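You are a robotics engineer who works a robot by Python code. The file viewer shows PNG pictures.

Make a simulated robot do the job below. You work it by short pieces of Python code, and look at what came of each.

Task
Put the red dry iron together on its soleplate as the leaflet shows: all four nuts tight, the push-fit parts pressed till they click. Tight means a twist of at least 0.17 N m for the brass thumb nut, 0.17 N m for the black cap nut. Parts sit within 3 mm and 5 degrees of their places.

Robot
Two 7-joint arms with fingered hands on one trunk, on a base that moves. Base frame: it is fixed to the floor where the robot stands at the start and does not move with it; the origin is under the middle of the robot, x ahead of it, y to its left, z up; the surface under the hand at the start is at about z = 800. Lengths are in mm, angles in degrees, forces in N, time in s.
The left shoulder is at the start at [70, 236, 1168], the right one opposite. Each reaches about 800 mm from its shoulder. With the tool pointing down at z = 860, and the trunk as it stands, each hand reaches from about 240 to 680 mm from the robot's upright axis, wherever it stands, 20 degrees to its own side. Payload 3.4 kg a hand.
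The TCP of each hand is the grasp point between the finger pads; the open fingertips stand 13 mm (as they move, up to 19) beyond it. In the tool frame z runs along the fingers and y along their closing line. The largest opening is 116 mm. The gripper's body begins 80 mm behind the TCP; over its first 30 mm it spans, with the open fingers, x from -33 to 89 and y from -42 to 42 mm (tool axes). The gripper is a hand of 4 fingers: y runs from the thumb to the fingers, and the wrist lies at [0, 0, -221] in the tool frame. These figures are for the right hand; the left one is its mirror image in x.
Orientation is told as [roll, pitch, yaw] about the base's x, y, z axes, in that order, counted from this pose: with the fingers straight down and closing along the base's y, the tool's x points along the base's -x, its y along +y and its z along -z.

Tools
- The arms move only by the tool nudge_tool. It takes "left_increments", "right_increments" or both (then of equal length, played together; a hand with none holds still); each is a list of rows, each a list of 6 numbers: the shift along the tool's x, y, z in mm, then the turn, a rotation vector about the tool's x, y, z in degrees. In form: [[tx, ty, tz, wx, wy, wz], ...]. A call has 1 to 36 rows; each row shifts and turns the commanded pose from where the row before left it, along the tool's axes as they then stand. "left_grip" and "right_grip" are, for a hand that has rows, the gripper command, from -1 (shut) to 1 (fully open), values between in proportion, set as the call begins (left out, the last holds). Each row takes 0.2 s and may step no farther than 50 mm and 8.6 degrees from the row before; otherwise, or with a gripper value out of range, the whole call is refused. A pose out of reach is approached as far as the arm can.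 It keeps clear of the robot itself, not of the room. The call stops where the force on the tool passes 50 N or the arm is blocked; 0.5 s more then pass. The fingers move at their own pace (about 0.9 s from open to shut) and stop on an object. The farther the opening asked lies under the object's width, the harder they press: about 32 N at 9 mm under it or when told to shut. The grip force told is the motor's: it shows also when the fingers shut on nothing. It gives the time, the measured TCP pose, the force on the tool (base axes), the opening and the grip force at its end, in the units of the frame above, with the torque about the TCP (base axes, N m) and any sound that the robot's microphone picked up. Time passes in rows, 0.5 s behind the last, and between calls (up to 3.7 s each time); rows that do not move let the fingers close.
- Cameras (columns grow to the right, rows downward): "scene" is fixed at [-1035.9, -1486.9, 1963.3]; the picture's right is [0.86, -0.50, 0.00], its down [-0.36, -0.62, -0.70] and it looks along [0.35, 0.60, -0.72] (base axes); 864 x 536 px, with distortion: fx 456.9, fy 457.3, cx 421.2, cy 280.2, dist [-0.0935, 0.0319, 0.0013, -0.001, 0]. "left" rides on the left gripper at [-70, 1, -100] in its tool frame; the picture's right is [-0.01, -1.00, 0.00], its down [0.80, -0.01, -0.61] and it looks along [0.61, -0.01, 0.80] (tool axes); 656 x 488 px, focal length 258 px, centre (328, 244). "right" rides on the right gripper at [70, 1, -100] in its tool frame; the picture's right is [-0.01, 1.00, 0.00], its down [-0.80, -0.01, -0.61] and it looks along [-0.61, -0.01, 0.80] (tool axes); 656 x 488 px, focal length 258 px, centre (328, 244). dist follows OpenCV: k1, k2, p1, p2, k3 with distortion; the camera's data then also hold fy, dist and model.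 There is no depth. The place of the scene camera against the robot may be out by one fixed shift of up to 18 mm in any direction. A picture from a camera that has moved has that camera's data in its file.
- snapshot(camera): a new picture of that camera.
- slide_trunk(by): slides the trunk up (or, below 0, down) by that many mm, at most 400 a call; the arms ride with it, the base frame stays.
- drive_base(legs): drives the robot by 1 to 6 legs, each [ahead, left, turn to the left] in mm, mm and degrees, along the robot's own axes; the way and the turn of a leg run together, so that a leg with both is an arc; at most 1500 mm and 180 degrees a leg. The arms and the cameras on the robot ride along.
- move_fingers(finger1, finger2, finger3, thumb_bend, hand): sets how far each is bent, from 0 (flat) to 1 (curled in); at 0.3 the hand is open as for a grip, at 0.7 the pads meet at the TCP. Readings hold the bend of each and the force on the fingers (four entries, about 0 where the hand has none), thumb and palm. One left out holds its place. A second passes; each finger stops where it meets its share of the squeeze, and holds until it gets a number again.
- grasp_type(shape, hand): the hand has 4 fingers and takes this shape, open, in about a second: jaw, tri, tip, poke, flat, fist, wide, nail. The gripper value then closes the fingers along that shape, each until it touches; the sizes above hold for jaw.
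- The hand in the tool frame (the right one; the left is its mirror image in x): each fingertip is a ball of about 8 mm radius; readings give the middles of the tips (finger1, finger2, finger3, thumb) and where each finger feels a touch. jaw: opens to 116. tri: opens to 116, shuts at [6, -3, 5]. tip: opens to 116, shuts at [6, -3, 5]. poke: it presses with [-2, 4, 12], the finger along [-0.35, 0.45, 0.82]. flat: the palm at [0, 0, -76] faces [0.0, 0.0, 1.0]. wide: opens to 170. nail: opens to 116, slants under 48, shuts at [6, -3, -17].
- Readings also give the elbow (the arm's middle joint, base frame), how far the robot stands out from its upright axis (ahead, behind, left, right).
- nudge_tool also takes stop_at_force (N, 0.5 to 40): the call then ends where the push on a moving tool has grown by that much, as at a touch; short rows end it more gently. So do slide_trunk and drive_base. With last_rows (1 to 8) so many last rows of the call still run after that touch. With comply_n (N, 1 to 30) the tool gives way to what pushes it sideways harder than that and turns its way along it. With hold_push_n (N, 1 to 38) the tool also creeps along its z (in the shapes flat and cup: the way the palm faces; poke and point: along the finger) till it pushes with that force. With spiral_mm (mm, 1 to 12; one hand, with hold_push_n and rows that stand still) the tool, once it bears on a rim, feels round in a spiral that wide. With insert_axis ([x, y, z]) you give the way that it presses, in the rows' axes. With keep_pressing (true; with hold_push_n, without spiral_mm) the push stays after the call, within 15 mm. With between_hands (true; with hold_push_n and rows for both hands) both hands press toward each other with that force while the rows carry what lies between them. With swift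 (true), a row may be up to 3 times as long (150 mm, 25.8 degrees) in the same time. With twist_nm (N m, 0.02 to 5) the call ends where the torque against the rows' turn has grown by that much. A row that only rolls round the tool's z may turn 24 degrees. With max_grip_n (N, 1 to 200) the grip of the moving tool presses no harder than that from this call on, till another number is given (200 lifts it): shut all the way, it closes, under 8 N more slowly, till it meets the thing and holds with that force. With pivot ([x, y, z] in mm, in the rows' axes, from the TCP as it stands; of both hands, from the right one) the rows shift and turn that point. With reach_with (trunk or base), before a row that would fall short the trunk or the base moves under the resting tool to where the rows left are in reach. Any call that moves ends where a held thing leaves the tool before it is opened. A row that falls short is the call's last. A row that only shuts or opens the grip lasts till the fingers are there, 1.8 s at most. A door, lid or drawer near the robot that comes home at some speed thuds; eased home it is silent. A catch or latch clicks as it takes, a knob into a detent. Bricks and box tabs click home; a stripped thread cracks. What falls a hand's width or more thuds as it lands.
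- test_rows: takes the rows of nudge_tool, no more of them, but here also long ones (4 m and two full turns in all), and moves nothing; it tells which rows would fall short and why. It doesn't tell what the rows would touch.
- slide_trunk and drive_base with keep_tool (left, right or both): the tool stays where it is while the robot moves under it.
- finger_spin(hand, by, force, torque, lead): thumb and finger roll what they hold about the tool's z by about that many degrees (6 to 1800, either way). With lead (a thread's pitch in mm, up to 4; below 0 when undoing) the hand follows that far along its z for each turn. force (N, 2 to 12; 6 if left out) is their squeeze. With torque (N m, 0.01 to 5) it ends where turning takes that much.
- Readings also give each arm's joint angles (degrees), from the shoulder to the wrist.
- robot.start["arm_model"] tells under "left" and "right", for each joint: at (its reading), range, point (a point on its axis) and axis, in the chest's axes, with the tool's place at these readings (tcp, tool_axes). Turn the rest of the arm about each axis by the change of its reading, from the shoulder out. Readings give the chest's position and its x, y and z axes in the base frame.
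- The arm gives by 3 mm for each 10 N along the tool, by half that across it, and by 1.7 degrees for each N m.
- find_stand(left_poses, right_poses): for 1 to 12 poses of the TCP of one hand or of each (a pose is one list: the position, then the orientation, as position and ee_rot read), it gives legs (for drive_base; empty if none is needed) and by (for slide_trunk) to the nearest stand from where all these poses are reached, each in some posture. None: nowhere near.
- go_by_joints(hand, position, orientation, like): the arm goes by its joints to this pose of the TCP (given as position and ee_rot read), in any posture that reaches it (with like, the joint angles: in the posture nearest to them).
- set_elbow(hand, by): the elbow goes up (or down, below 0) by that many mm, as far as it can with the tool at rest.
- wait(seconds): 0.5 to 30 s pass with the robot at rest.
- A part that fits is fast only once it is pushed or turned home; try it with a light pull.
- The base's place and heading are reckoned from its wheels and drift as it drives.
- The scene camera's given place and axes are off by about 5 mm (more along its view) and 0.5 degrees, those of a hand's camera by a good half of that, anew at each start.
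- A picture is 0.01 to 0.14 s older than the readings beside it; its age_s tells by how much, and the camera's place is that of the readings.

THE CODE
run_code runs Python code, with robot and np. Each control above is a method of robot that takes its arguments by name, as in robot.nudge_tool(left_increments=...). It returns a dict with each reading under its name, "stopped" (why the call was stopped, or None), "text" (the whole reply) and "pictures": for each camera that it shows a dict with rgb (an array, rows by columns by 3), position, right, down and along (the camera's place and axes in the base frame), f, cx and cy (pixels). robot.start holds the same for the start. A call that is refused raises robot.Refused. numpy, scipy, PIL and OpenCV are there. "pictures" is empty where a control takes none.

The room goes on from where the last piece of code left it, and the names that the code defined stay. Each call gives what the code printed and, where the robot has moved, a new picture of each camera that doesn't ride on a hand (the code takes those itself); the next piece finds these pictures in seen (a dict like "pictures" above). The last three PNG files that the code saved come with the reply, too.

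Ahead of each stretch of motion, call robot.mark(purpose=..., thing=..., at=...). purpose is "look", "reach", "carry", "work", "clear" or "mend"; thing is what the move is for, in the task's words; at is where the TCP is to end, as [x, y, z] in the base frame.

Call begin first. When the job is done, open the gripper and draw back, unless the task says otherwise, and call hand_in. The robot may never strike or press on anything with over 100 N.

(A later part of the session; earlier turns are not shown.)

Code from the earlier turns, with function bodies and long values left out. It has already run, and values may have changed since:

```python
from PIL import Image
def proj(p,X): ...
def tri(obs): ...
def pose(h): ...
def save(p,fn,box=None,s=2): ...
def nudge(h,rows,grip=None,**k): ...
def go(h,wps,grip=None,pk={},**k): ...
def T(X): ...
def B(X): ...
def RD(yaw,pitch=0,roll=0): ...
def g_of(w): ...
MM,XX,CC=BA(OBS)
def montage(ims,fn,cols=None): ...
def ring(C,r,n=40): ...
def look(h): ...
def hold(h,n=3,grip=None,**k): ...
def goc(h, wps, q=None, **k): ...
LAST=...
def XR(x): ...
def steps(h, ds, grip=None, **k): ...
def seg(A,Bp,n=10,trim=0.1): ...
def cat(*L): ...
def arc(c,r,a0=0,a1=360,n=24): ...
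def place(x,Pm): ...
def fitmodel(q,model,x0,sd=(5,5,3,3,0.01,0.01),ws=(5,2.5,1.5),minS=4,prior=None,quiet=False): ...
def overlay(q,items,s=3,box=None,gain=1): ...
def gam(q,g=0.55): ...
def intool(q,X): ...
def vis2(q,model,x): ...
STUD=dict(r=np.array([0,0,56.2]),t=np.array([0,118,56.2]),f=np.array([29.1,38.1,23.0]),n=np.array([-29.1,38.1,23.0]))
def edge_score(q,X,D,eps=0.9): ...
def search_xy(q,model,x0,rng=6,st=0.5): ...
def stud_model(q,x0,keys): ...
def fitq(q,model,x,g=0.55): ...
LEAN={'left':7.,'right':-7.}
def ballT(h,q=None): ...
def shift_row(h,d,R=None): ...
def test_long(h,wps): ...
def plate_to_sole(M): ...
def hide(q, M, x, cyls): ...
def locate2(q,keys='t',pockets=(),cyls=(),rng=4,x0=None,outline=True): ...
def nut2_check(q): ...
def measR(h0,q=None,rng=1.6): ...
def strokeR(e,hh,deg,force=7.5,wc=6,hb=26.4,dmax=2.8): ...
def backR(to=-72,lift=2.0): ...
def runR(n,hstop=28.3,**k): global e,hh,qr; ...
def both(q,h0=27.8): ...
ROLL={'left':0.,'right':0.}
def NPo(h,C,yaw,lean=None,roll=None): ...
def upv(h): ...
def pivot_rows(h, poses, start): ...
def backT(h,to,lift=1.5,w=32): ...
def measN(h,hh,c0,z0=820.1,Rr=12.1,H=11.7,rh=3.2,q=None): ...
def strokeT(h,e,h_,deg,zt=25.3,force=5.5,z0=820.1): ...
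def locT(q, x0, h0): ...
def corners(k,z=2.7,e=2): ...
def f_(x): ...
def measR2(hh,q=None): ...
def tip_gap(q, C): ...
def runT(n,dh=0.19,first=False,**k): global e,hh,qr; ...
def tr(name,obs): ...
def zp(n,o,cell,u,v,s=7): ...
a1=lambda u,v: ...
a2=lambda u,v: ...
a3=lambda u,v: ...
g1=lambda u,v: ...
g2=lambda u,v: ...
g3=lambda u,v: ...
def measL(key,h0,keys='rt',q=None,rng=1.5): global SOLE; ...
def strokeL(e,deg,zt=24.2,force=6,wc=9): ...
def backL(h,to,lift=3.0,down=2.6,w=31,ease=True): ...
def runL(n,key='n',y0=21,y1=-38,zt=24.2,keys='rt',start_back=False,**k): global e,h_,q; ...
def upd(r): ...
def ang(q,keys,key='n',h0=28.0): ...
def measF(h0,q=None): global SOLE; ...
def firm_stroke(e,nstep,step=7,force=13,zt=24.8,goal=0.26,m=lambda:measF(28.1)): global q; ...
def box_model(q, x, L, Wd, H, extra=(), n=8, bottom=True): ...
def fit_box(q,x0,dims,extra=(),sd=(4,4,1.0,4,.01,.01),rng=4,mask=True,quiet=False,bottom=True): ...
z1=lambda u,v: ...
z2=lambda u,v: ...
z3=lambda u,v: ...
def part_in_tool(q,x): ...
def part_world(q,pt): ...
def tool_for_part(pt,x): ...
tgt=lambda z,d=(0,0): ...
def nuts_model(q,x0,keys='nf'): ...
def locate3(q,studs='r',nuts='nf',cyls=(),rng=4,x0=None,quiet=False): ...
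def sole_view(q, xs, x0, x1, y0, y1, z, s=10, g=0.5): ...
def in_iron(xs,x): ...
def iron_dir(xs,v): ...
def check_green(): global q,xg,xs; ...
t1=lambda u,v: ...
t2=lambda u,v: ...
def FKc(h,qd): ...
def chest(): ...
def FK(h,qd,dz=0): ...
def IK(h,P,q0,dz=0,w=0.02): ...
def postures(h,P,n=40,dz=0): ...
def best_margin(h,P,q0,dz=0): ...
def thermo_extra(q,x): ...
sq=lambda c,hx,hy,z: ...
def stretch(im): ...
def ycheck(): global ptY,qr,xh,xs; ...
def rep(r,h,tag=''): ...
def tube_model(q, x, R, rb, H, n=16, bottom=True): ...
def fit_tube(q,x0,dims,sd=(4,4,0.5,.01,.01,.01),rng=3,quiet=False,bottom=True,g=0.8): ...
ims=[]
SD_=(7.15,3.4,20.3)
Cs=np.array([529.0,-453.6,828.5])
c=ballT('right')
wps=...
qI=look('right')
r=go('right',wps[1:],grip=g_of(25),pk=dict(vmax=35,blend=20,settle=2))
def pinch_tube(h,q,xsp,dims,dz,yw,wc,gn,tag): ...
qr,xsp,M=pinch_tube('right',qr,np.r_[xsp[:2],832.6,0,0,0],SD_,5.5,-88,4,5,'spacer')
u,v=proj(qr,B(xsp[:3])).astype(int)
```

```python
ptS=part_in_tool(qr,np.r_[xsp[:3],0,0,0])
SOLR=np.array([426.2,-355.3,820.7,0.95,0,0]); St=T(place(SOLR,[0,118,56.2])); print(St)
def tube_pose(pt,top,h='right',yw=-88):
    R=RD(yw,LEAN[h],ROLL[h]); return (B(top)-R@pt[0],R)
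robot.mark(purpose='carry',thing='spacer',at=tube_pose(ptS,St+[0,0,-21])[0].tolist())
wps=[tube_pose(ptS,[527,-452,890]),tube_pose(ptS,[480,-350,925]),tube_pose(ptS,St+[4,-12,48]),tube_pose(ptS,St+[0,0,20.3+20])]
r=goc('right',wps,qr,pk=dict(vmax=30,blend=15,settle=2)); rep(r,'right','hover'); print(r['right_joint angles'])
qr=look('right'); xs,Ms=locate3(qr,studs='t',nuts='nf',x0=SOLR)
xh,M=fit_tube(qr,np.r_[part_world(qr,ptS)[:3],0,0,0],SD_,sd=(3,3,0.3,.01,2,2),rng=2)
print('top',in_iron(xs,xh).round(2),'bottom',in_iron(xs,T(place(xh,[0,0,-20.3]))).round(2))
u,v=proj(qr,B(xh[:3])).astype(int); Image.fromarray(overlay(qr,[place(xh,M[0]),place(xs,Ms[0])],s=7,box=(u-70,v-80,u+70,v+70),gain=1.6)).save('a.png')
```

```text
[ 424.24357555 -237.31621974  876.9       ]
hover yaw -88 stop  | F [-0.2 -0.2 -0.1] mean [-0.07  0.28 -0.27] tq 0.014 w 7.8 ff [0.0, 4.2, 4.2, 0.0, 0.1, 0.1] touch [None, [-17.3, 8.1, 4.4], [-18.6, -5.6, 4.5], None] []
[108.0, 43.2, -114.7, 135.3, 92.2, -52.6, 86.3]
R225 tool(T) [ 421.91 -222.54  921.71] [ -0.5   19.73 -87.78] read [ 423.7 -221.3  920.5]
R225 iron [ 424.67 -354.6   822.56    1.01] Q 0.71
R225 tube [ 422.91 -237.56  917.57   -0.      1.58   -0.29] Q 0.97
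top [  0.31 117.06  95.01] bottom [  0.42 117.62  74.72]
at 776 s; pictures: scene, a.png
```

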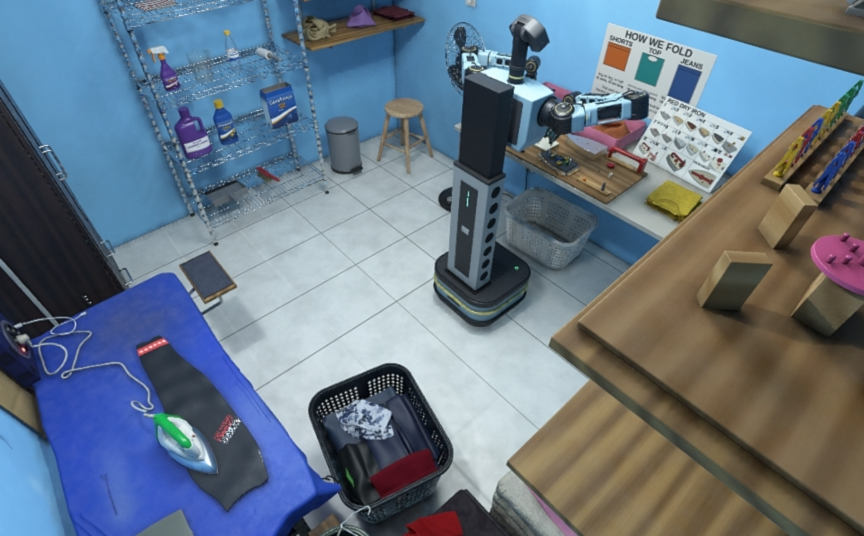

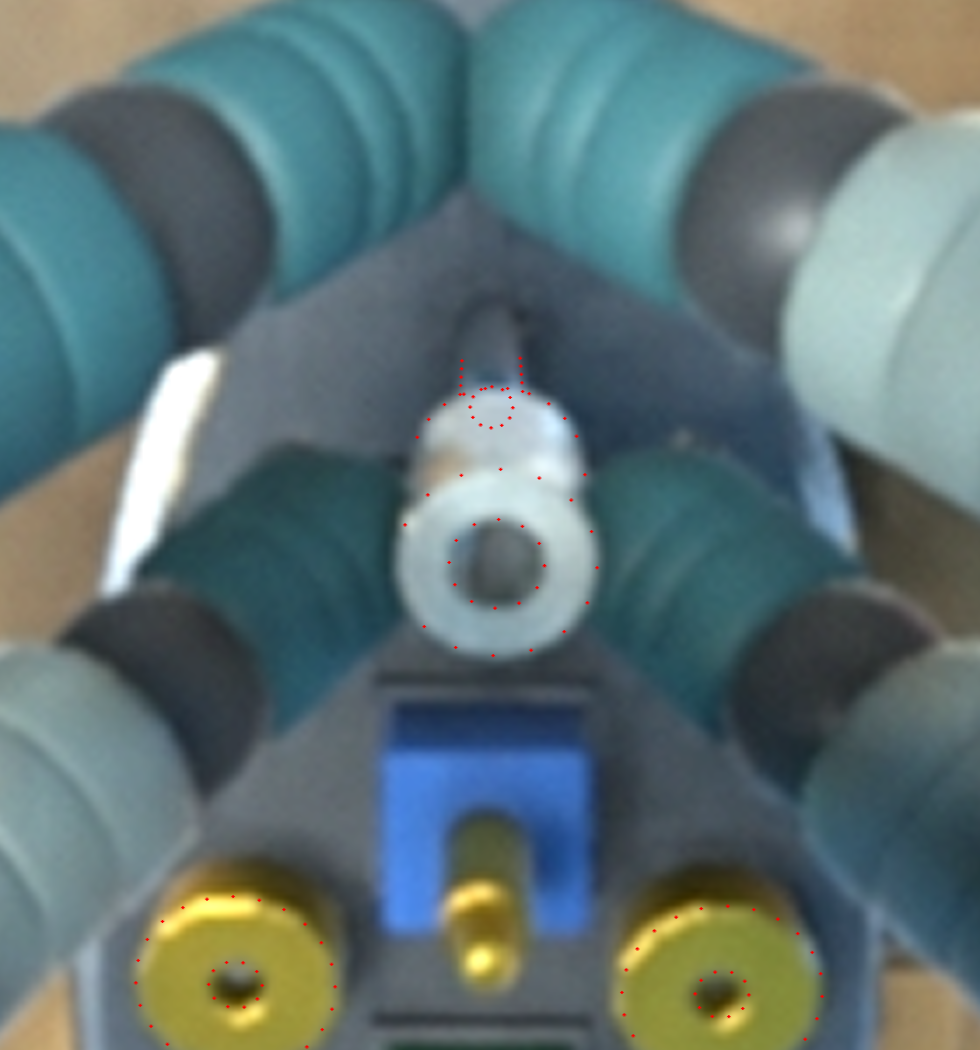

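```python
for n in ('R221',): xx,_=locate3(CC[n],studs='rt',nuts='nf',x0=SOLR)
names=['R218','R219','R221','L204','R225']
montage([stretch(sole_view(CC[n],CC[n]['xs'],-10,10,108,128,14.5,s=18,g=0.6)) for n in names],'b.png')
```

```text
R221 iron [ 427.87 -355.76  820.48    0.72] Q 0.81
at 776 s; pictures: b.png
```

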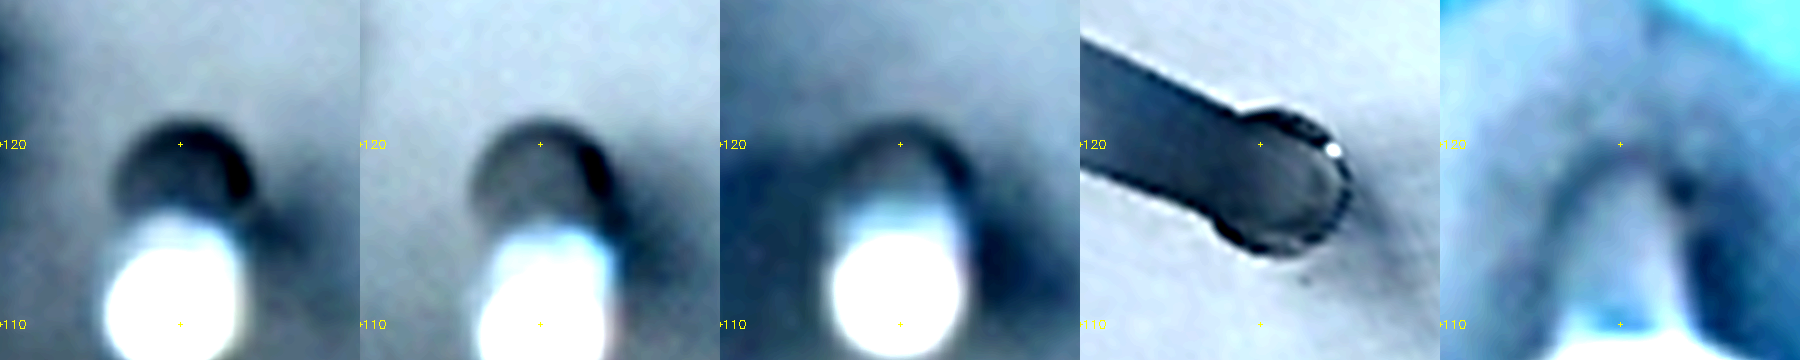

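```python
def locate4(q,stud='t',nuts='nf',cyls=(),x0=None,rng=3,quiet=False,zsd=0.7,foot=(0.1,-0.4)):
    x0=np.array(x0,float); c=np.r_[STUD[stud][:2]+foot,14.5]
    d=T(q['position']-place(x0,c)); az=np.degrees(np.arctan2(d[1],d[0]))-x0[3]
    M=cat(stud_model(q,x0,stud),arc(c,4.0,az-85,az+85,16),*([nuts_model(q,x0,nuts)] if nuts else [])); M=hide(q,vis2(q,M,x0),x0,cyls); G=gam(q); best=None
    for dz in (-1,0,1):
        x=search_xy(G,M,x0+[0,0,dz,0,0,0],rng,0.4); x=fitmodel(G,M,x,sd=(3,3,zsd,0.4,.01,.01),ws=(2,1.5,1.2),prior=np.r_[x[:2],x0[2:]],minS=1.0,quiet=True)
        sc=edge_score(G,place(x,M[0]),M[1]@XR(x)[1].T,0.7).mean()
        if best is None or sc>best[0]: best=(sc,x)
    x=best[1]; q['xs']=x
    if not quiet: print(q['name'],'iron',x[:4].round(2),'Q %.2f'%fitq(q,M,x),len(M[0]))
    return x,M
xs,Ms=locate4(qr,cyls=[(B(xh[:3]),7.2,20.3)],x0=np.r_[424.7,-355.5,820.8,0.95,0,0])
print('top',in_iron(xs,xh).round(2),'bottom',in_iron(xs,T(place(xh,[0,0,-20.3]))).round(2))
u,v=proj(qr,B(xh[:3])).astype(int); Image.fromarray(overlay(qr,[place(xh,M[0]),place(xs,Ms[0])],s=7,box=(u-70,v-80,u+70,v+70),gain=2)).save('a.png')
```

```text
R225 iron [ 424.53 -355.91  821.03    0.84] Q 0.76 90
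top [  0.12 118.36  96.53] bottom [  0.23 118.92  76.24]
at 776 s; pictures: a.png
```

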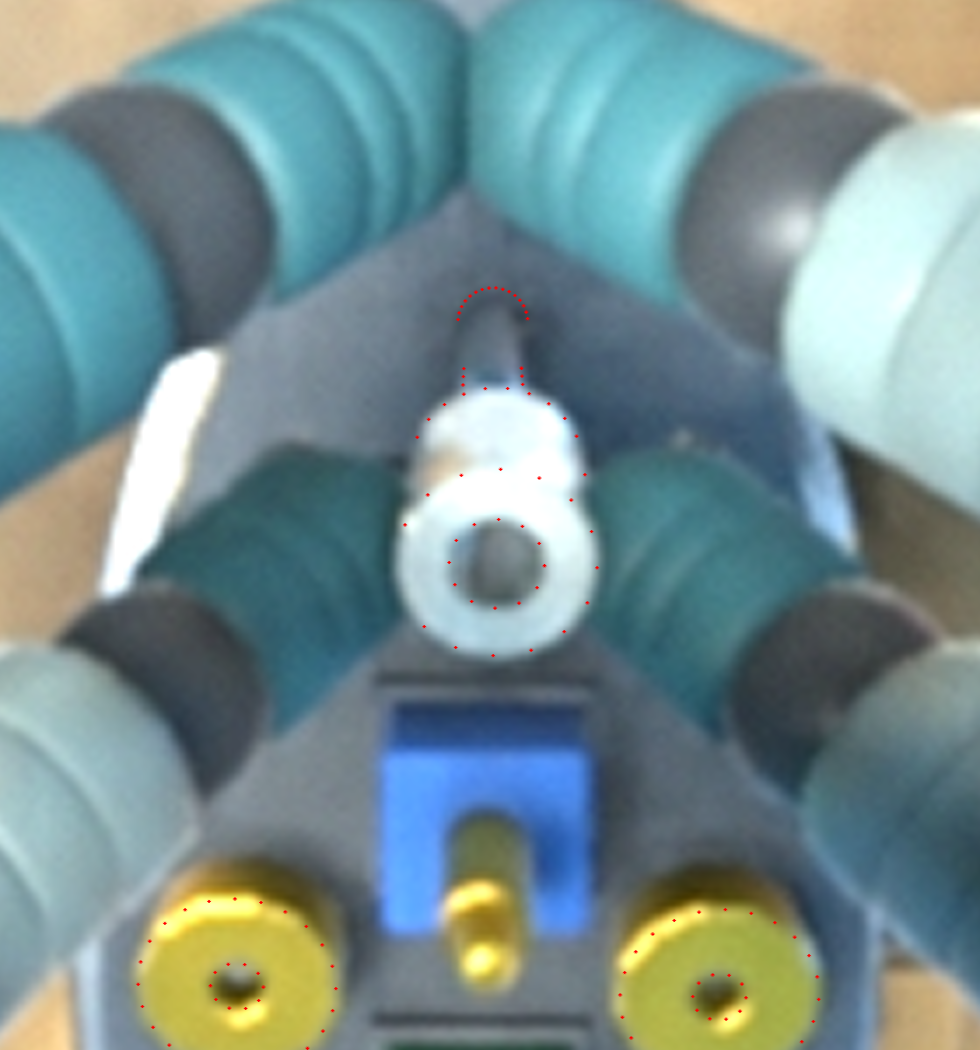

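```python
def spcheck(stud,nuts='nf'):
    global qr,xs,xh,ptS
    qr=look('right'); xh,M=fit_tube(qr,np.r_[part_world(qr,ptS)[:3],0,0,0],SD_,sd=(3,3,0.2,.01,2,2),rng=2)
    xs,Ms=locate4(qr,stud,nuts,cyls=[(B(xh[:3]),7.2,20.3)],x0=np.r_[xs[:2],820.9,0.9,0,0])
    top=in_iron(xs,xh); bot=in_iron(xs,T(place(xh,[0,0,-20.3]))); print('top',top.round(2),'bottom',bot.round(2))
    u,v=proj(qr,B(xh[:3])).astype(int); Image.fromarray(overlay(qr,[place(xh,M[0]),place(xs,Ms[0])],s=7,box=(u-70,v-80,u+70,v+70),gain=1.8)).save('a.png')
    return top,bot
d=iron_dir(xs,[-0.2,-0.6,-17.5])
r=steps('right',[d*0.3,d*0.45,d*0.25,[0,0,0],[0,0,0]]); top,bot=spcheck('t')
```

```text
R226 tool(T) [ 424.98 -223.    904.41] [ -0.39  19.73 -87.79] read [ 425.6 -220.4  904.1]
R226 tube [ 425.95 -238.12  900.11   -0.      1.4    -0.81] Q 0.95
R226 iron [ 426.62 -354.88  821.55    0.74] Q 0.67 84
top [  0.84 116.75  78.57] bottom [  1.13 117.24  58.28]
at 777 s; pictures: scene, a.png
```

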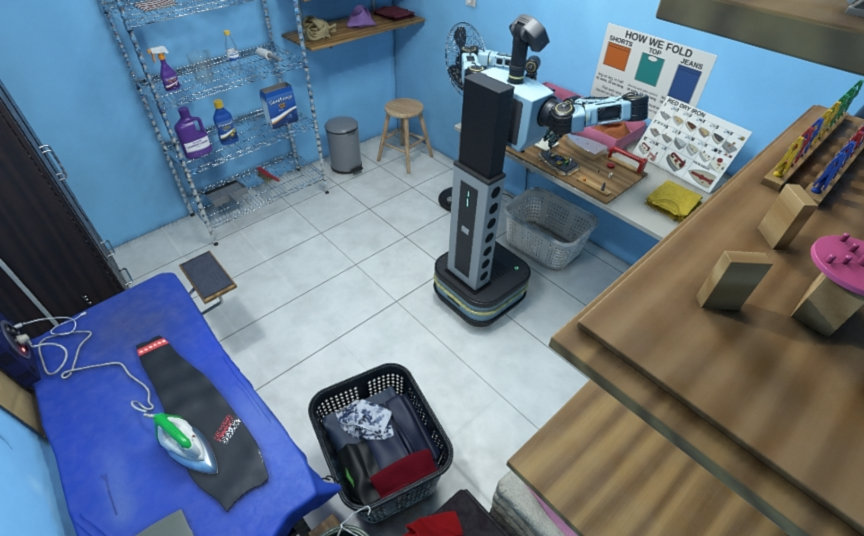

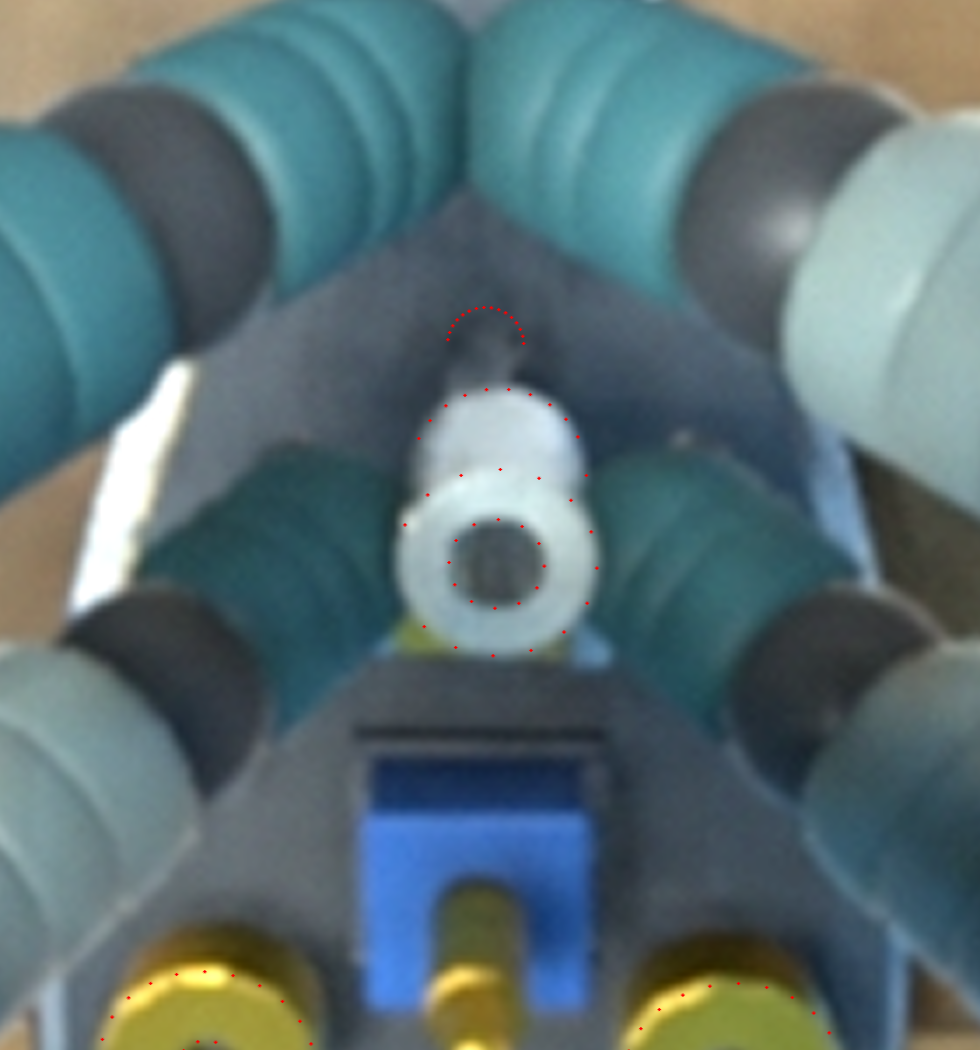

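```python
d=iron_dir(xs,[-0.95,0.65,-0.3])
r=steps('right',[d,[0,0,0],[0,0,-1.5],[0,0,-1.5],[0,0,-1.5],[0,0,-2],[0,0,-3],[0,0,0],[0,0,0]],stop_at_force=2); rep(r,'right'); top,bot=spcheck('t')
```

```text
yaw -88 stop stopped in row 9 (right hand): the force on the tool changed by as muc | F [ 1.  -1.4  1.9] mean [ 0.38 -1.04  1.39] tq 0.045 w 3.1 ff [0.0, 2.4, 1.6, 0.0, 0.0, 0.0] touch [None, [-16.9, 6.2, 6.3], [-15.5, -6.4, 5.5], None] []
R227 tool(T) [ 424.52 -222.79  893.75] [ -0.31  19.53 -87.82] read [ 425.1 -222.5  895.4]
R227 tube [ 424.3  -237.98  889.54    0.     -2.83    0.18] Q 0.65
R227 iron [ 427.04 -355.44  819.94    0.77] Q 0.63 84
top [ -1.15 117.49  69.6 ] bottom [ -1.23 116.49  49.33]
at 780 s; pictures: scene, a.png
```

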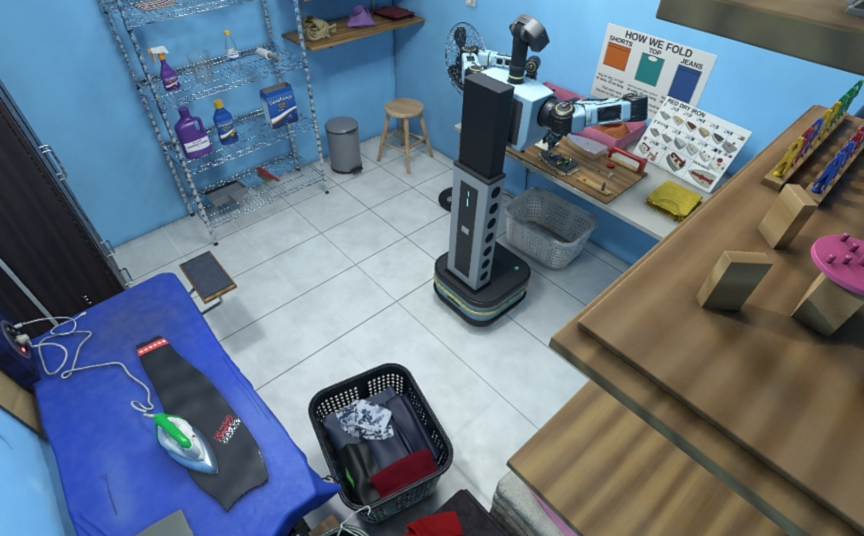

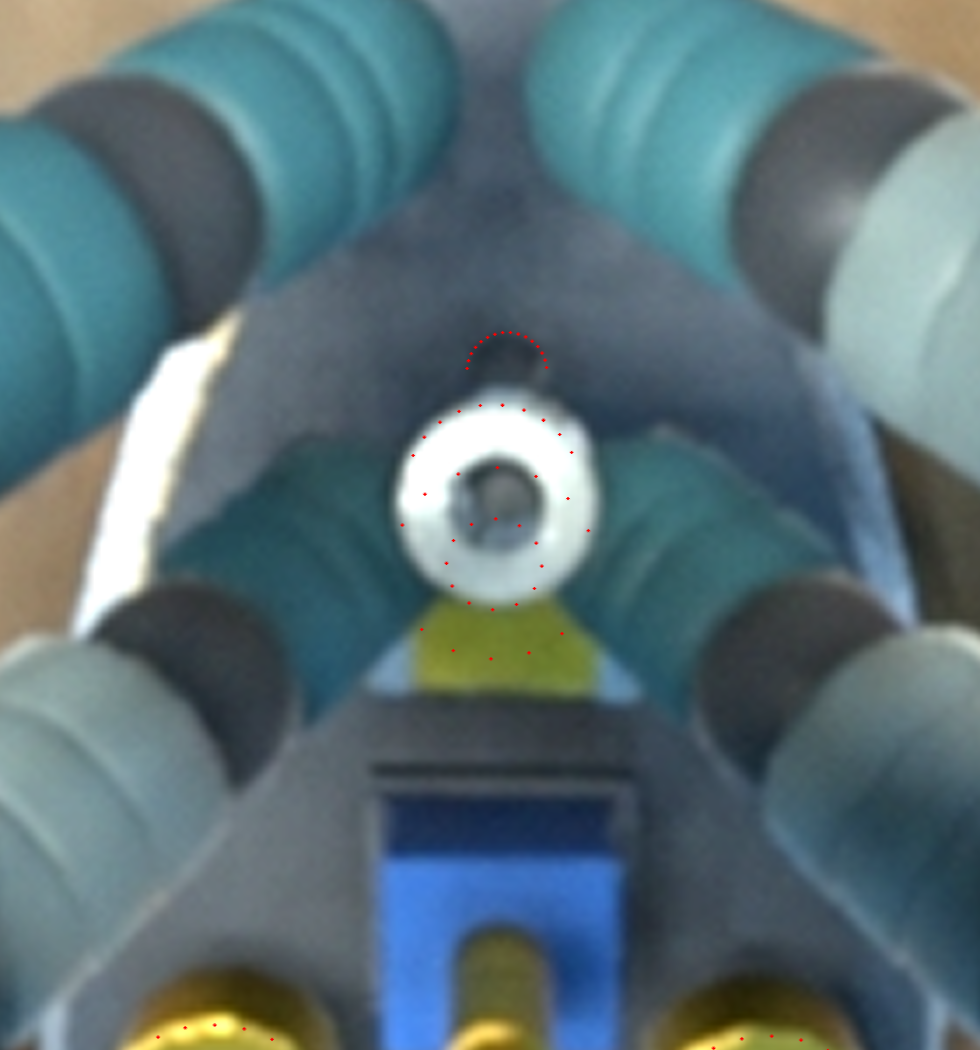

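```python
print(LAST['right_fingertips'])
u,v=proj(qr,B(xh[:3])).astype(int)
im=overlay(gam(qr,0.9),[place(xs,[0,118,56.2]),ring(place(xs,[0,118,56.2]),3,16)],s=16,box=(u-30,v-40,u+30,v+20),gain=1.0); Image.fromarray(im).save('a.png')
def tube_top(q,x0,rng=4):
    M=cat(arc([0,0,0],SD_[0],0,345,24),arc([0,0,0],SD_[1],0,330,12)); G=gam(q,0.9); x=search_xy(G,M,np.array(x0,float),rng,0.4)
    x=fitmodel(G,M,x,sd=(3,3,3,.01,10,10),ws=(2.5,1.5,1.5),prior=x,minS=1.5,quiet=True); print(x.round(2),'Q %.2f'%fitq(q,M,x),in_iron(xs,x).round(2),intool(q,B(x[:3])).round(2)); return x
for z in (890,895): xt=tube_top(qr,[424.5,-233,z,0,-15,0])
print('cam',in_iron(xs,T(qr['position'])).round(1),'ball',in_iron(xs,ballT('right',qr)).round(1))
```

```text
[[18.5, 9.8, 5.1], [-19.3, 11.3, 5.0], [-18.9, -11.1, 4.6], [19.3, -9.8, 5.1]]
[ 424.4  -234.18  887.53    0.    -12.58   -0.46] Q 0.97 [ -1.   121.28  67.59] [-12.81  -0.54   2.06]
[ 424.41 -233.97  888.19   -0.     -9.57    2.37] Q 0.97 [ -0.98 121.5   68.25] [-12.39  -0.52   1.51]
cam [ -2.  162.8 190.7] ball [ -0.4 116.4  62.7]
at 780 s; pictures: a.png
```

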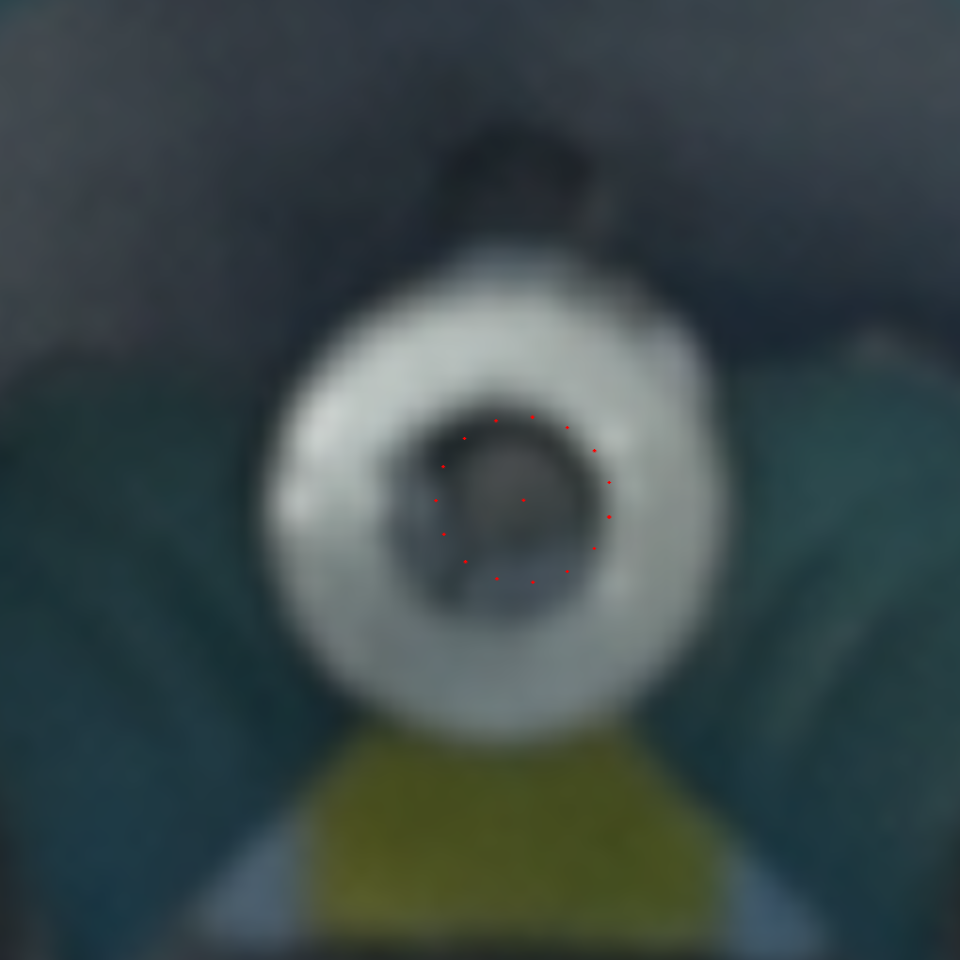

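```python
r=steps('right',[iron_dir(xs,[0.5,2.2,-1]),[0,0,-3],[0,0,-5],[0,0,-5],[0,0,-5],[0,0,-5],[0,0,-4],[0,0,-2],[0,0,0],[0,0,0]],stop_at_force=3); rep(r,'right'); print(r['right_fingertips'])
qr=look('right'); print('ball',in_iron(xs,ballT('right',qr)).round(1))
u,v=proj(qr,place(xs,[0,118,35])).astype(int)
Image.fromarray(overlay(gam(qr,0.8),[place(xs,[0,118,56.2]),ring(place(xs,[0,118,34.8]),7.1,16)],s=7,box=(u-70,v-70,u+70,v+70))).save('a.png')
```

```text
yaw -88 stop stopped in row 4 (right hand): the force on the tool changed by as muc | F [-0.8 -2.3 -0.2] mean None tq 0.014 w 4.4 ff [0.0, 2.7, 3.2, 0.1, 0.0, 0.1] touch [None, [-16.6, 6.0, 4.6], [-17.4, -7.7, 6.2], None] []
[[18.5, 9.8, 5.1], [-19.4, 9.7, 4.0], [-18.9, -11.1, 4.6], [19.3, -9.8, 5.1]]
R228 tool(T) [ 424.32 -221.05  893.03] [ -0.51  19.56 -87.85] read [ 424.  -221.2  893. ]
ball [ -0.6 118.2  62. ]
at 781 s; pictures: scene, a.png
```

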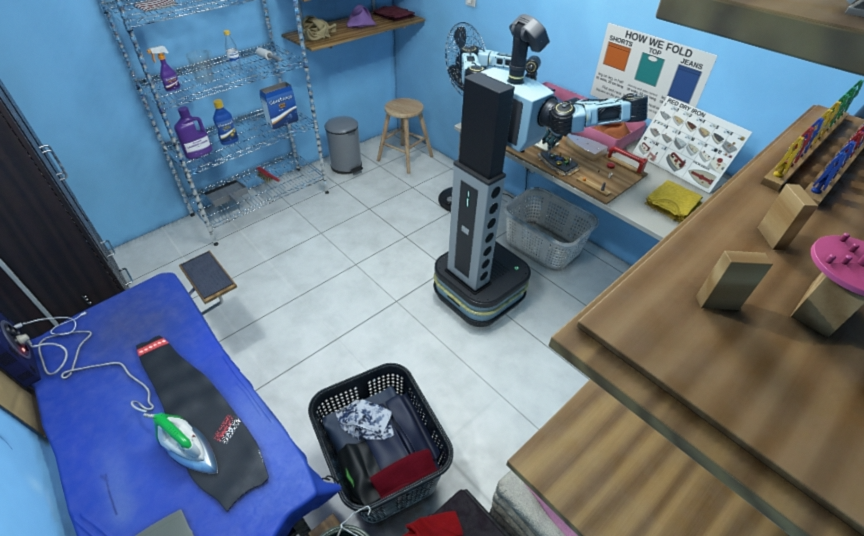

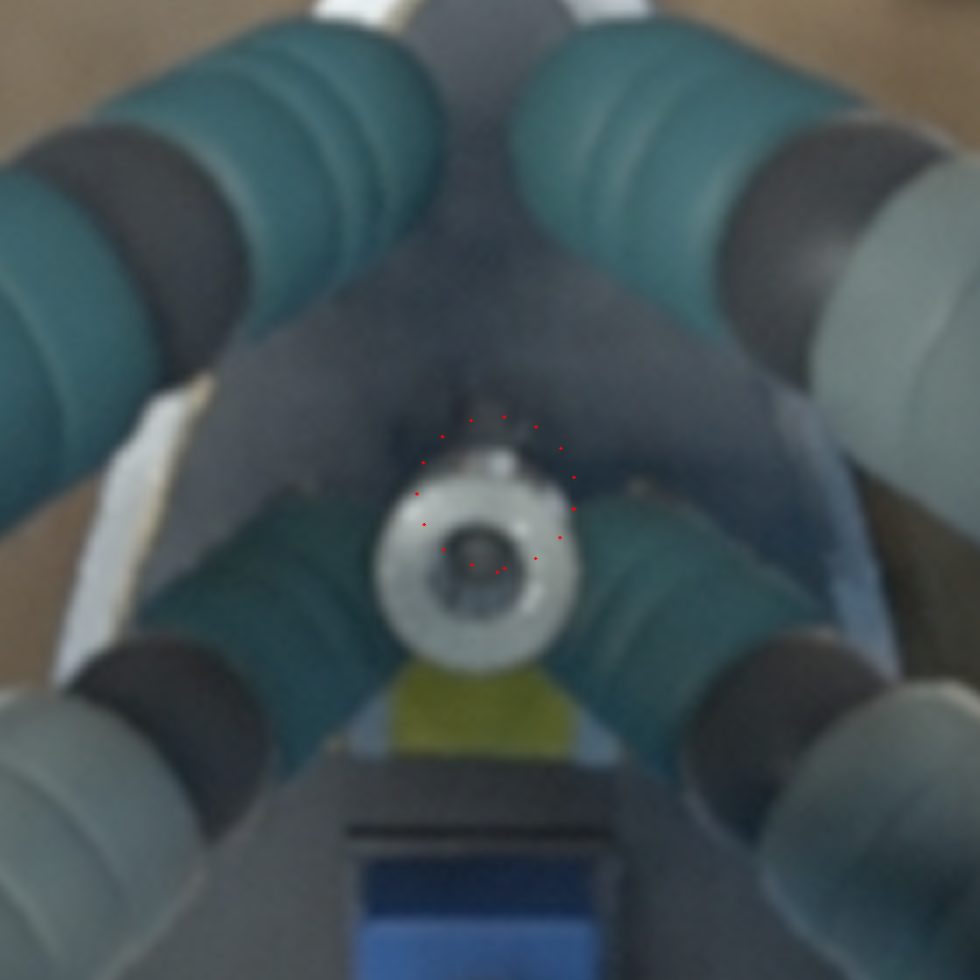

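```python
robot.mark(purpose='mend',thing='spacer',at=(pose('right')[0]+B([0.5,-4,-29])).tolist())
r=steps('right',[iron_dir(xs,[0.4,-2,0]),iron_dir(xs,[0.3,-2,0]),[0,0,0],[0,0,0]]); rep(r,'right','upright')
qr=look('right'); xt=tube_top(qr,np.r_[T(place(xs,[0,119,68])),0,-5,0])
u,v=proj(qr,place(xs,[0,118,35])).astype(int)
Image.fromarray(overlay(gam(qr,0.8),[place(xs,[0,118,56.2]),ring(place(xs,[0,118,68]),7.1,16)],s=7,box=(u-70,v-70,u+70,v+70))).save('a.png')
```

```text
upright yaw -88 stop  | F [-0.  -0.1 -0.9] mean [-0.54 -0.11  0.37] tq -0.020 w 3.4 ff [0.0, 2.6, 3.7, 0.1, 0.0, 0.0] touch [None, [-17.3, 5.7, 5.7], [-17.5, -6.3, 5.7], None] []
R229 tool(T) [ 424.25 -224.13  892.48] [ -0.45  19.67 -87.89] read [ 425.9 -223.8  893.4]
[ 424.54 -234.99  888.5    -0.     -6.99    4.85] Q 0.97 [ -0.87 120.48  68.56] [-11.57  -0.11   0.09]
at 782 s; pictures: scene, a.png
```

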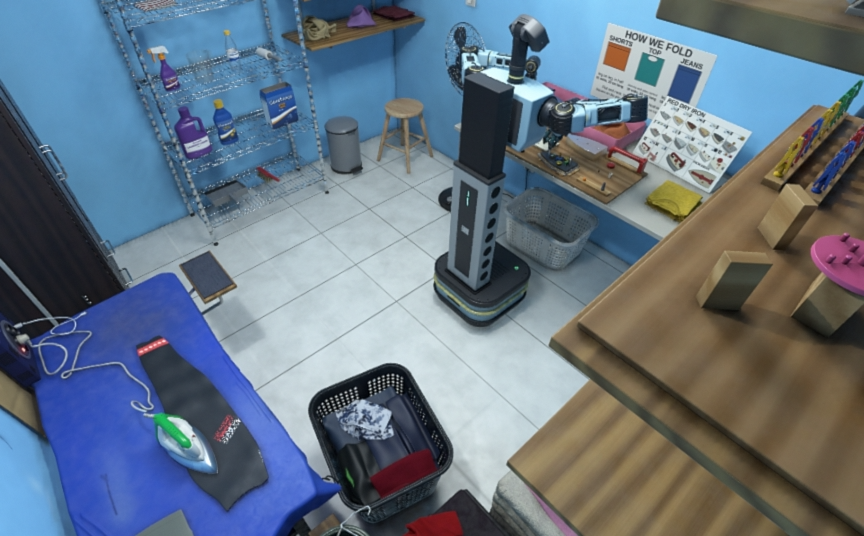

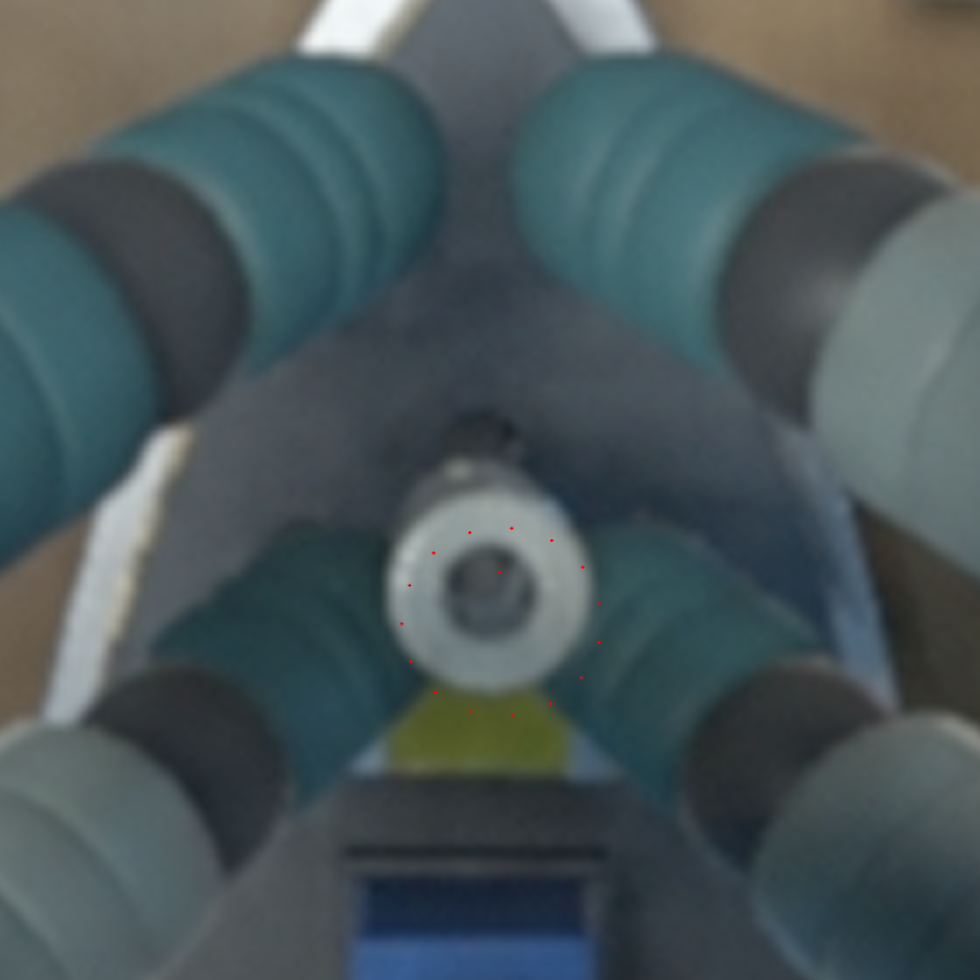

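```python
robot.mark(purpose='carry',thing='spacer',at=(pose('right')[0]+B([0.5,-1.5,-30])).tolist())
r=steps('right',[iron_dir(xs,[0.3,-0.8,-2]),iron_dir(xs,[0.2,-0.6,-4]),[0,0,-5],[0,0,-5],[0,0,-5],[0,0,-5],[0,0,-3],[0,0,-1.5],[0,0,0]],stop_at_force=3); rep(r,'right'); print(r['right_fingertips'])
qr=look('right'); print('ball',in_iron(xs,ballT('right',qr)).round(1))
u,v=proj(qr,place(xs,[0,118,35])).astype(int)
Image.fromarray(overlay(gam(qr,0.8),[place(xs,[0,118,56.2]),ring(place(xs,[0,118,34.8]),7.1,16)],s=7,box=(u-70,v-70,u+70,v+70))).save('a.png')
```

```text
yaw -88 stop  | F [-2.1 -0.   0.1] mean None tq 0.065 w 4.4 ff [0.0, 2.7, 3.9, 0.0, 0.0, 0.0] touch [None, [-18.1, 4.7, 4.3], [-17.0, -6.9, 5.3], None] []
[[18.5, 9.8, 5.1], [-19.2, 10.0, 3.9], [-18.6, -11.1, 3.9], [19.3, -9.8, 5.1]]
R230 tool(T) [ 425.65 -225.98  861.58] [ -0.4   19.71 -87.84] read [ 425.9 -225.9  863.6]
ball [  0.7 113.3  30.5]
at 784 s; pictures: scene, a.png
```

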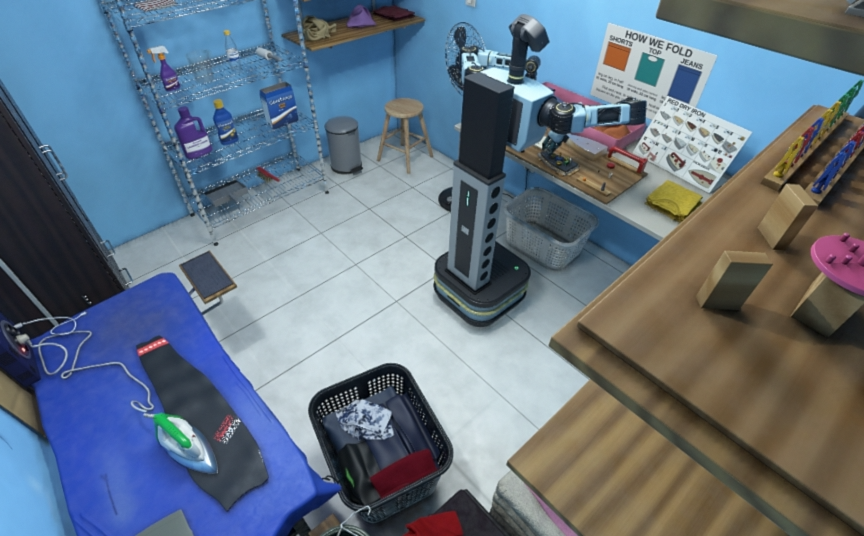

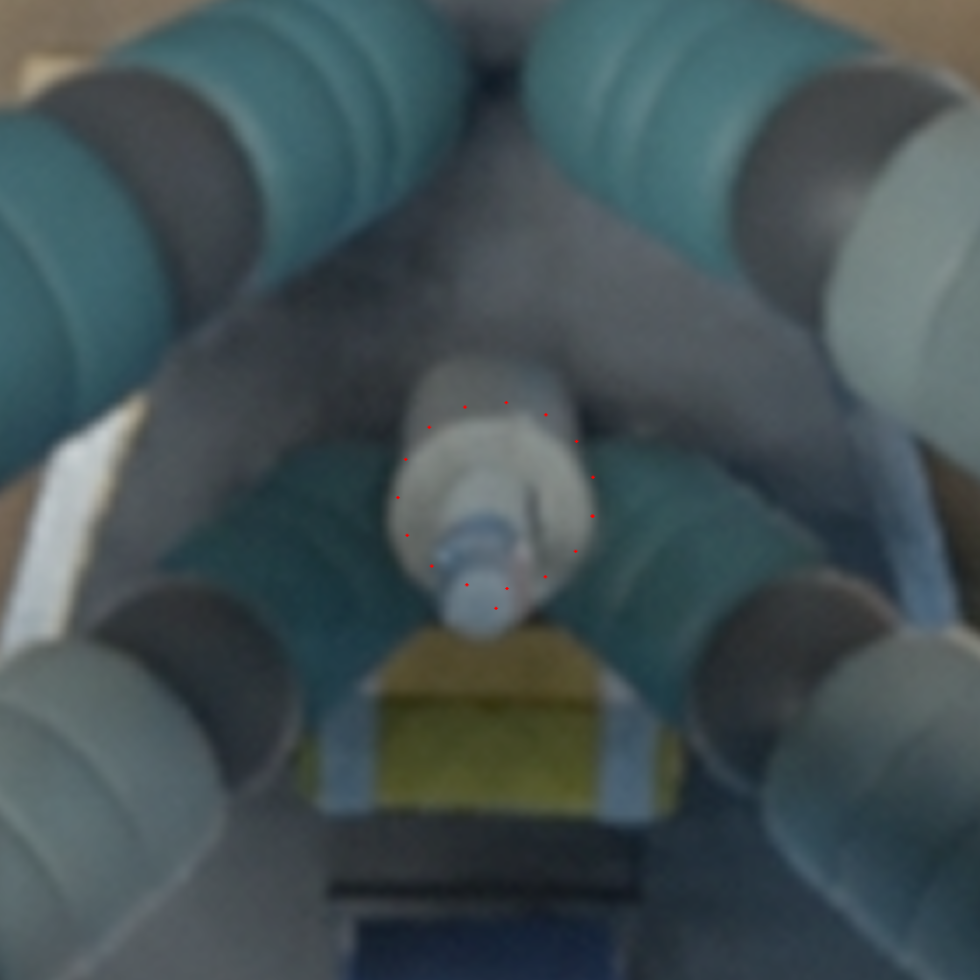

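```python
robot.mark(purpose='clear',thing='spacer',at=(pose('right')[0]+[0,0,50]).tolist())
r=hold('right',2,g_of(25)); rep(r,'right','open')
c=ballT('right'); Cs=np.array([529.3,-515.2,827.5])
r=go('right',[NPo('right',[c[0],c[1]+2,900],-88)],pk=dict(vmax=25)); qI=look('right'); save(qI,'r.png',s=2); xs,_=locate3(qI,studs='rt',nuts='nf',x0=SOLR)
robot.mark(purpose='reach',thing='spacer',at=NPo('right',Cs,-88)[0].tolist())
wps=[NPo('right',[470,-330,908],-88),NPo('right',[527,-495,890],-88),NPo('right',Cs+[0,0,22],-88)]
r=go('right',wps,pk=dict(vmax=38,blend=20,settle=2)); rep(r,'right'); print(r['right_joint angles'])
qr=look('right'); xsp,M=fit_tube(qr,[529.3,-515,833,0,0,0],SD_); print('ball',ballT('right',qr).round(2))
u,v=proj(qr,B(xsp[:3])).astype(int); Image.fromarray(overlay(qr,[place(xsp,M[0])],s=6,box=(u-90,v-70,u+90,v+70))).save('a.png')
```

```text
open yaw -88 stop  | F [0.  0.  0.5] mean [-0.43 -0.05  0.04] tq -0.010 w 25.6 ff [0.0, 0.0, 0.1, 0.0, 0.0, 0.1] touch None []
R231 tool(T) [ 426.74 -223.    910.2 ] [  0.07  20.03 -87.65] read [ 426.3 -223.   909.5]
R231 iron [ 427.47 -353.74  822.28    0.79] Q 0.64
 yaw -88 stop  | F [ 0.1 -0.3 -0.5] mean [ 0.26 -0.47 -0.24] tq 0.008 w 25.6 ff [0.1, 0.1, 0.1, 0.0, 0.1, 0.0] touch None []
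[97.5, 79.6, -115.8, 106.5, 105.9, -64.4, 18.0]
R232 tool(T) [ 527.77 -499.29  862.57] [ -0.05  20.05 -88.19] read [ 527.1 -500.   861.9]
R232 tube [ 530.52 -514.85  833.46    0.      0.     -0.  ] Q 0.98
ball [ 528.27 -515.41  851.36]
at 790 s; pictures: scene, r.png, a.png
```

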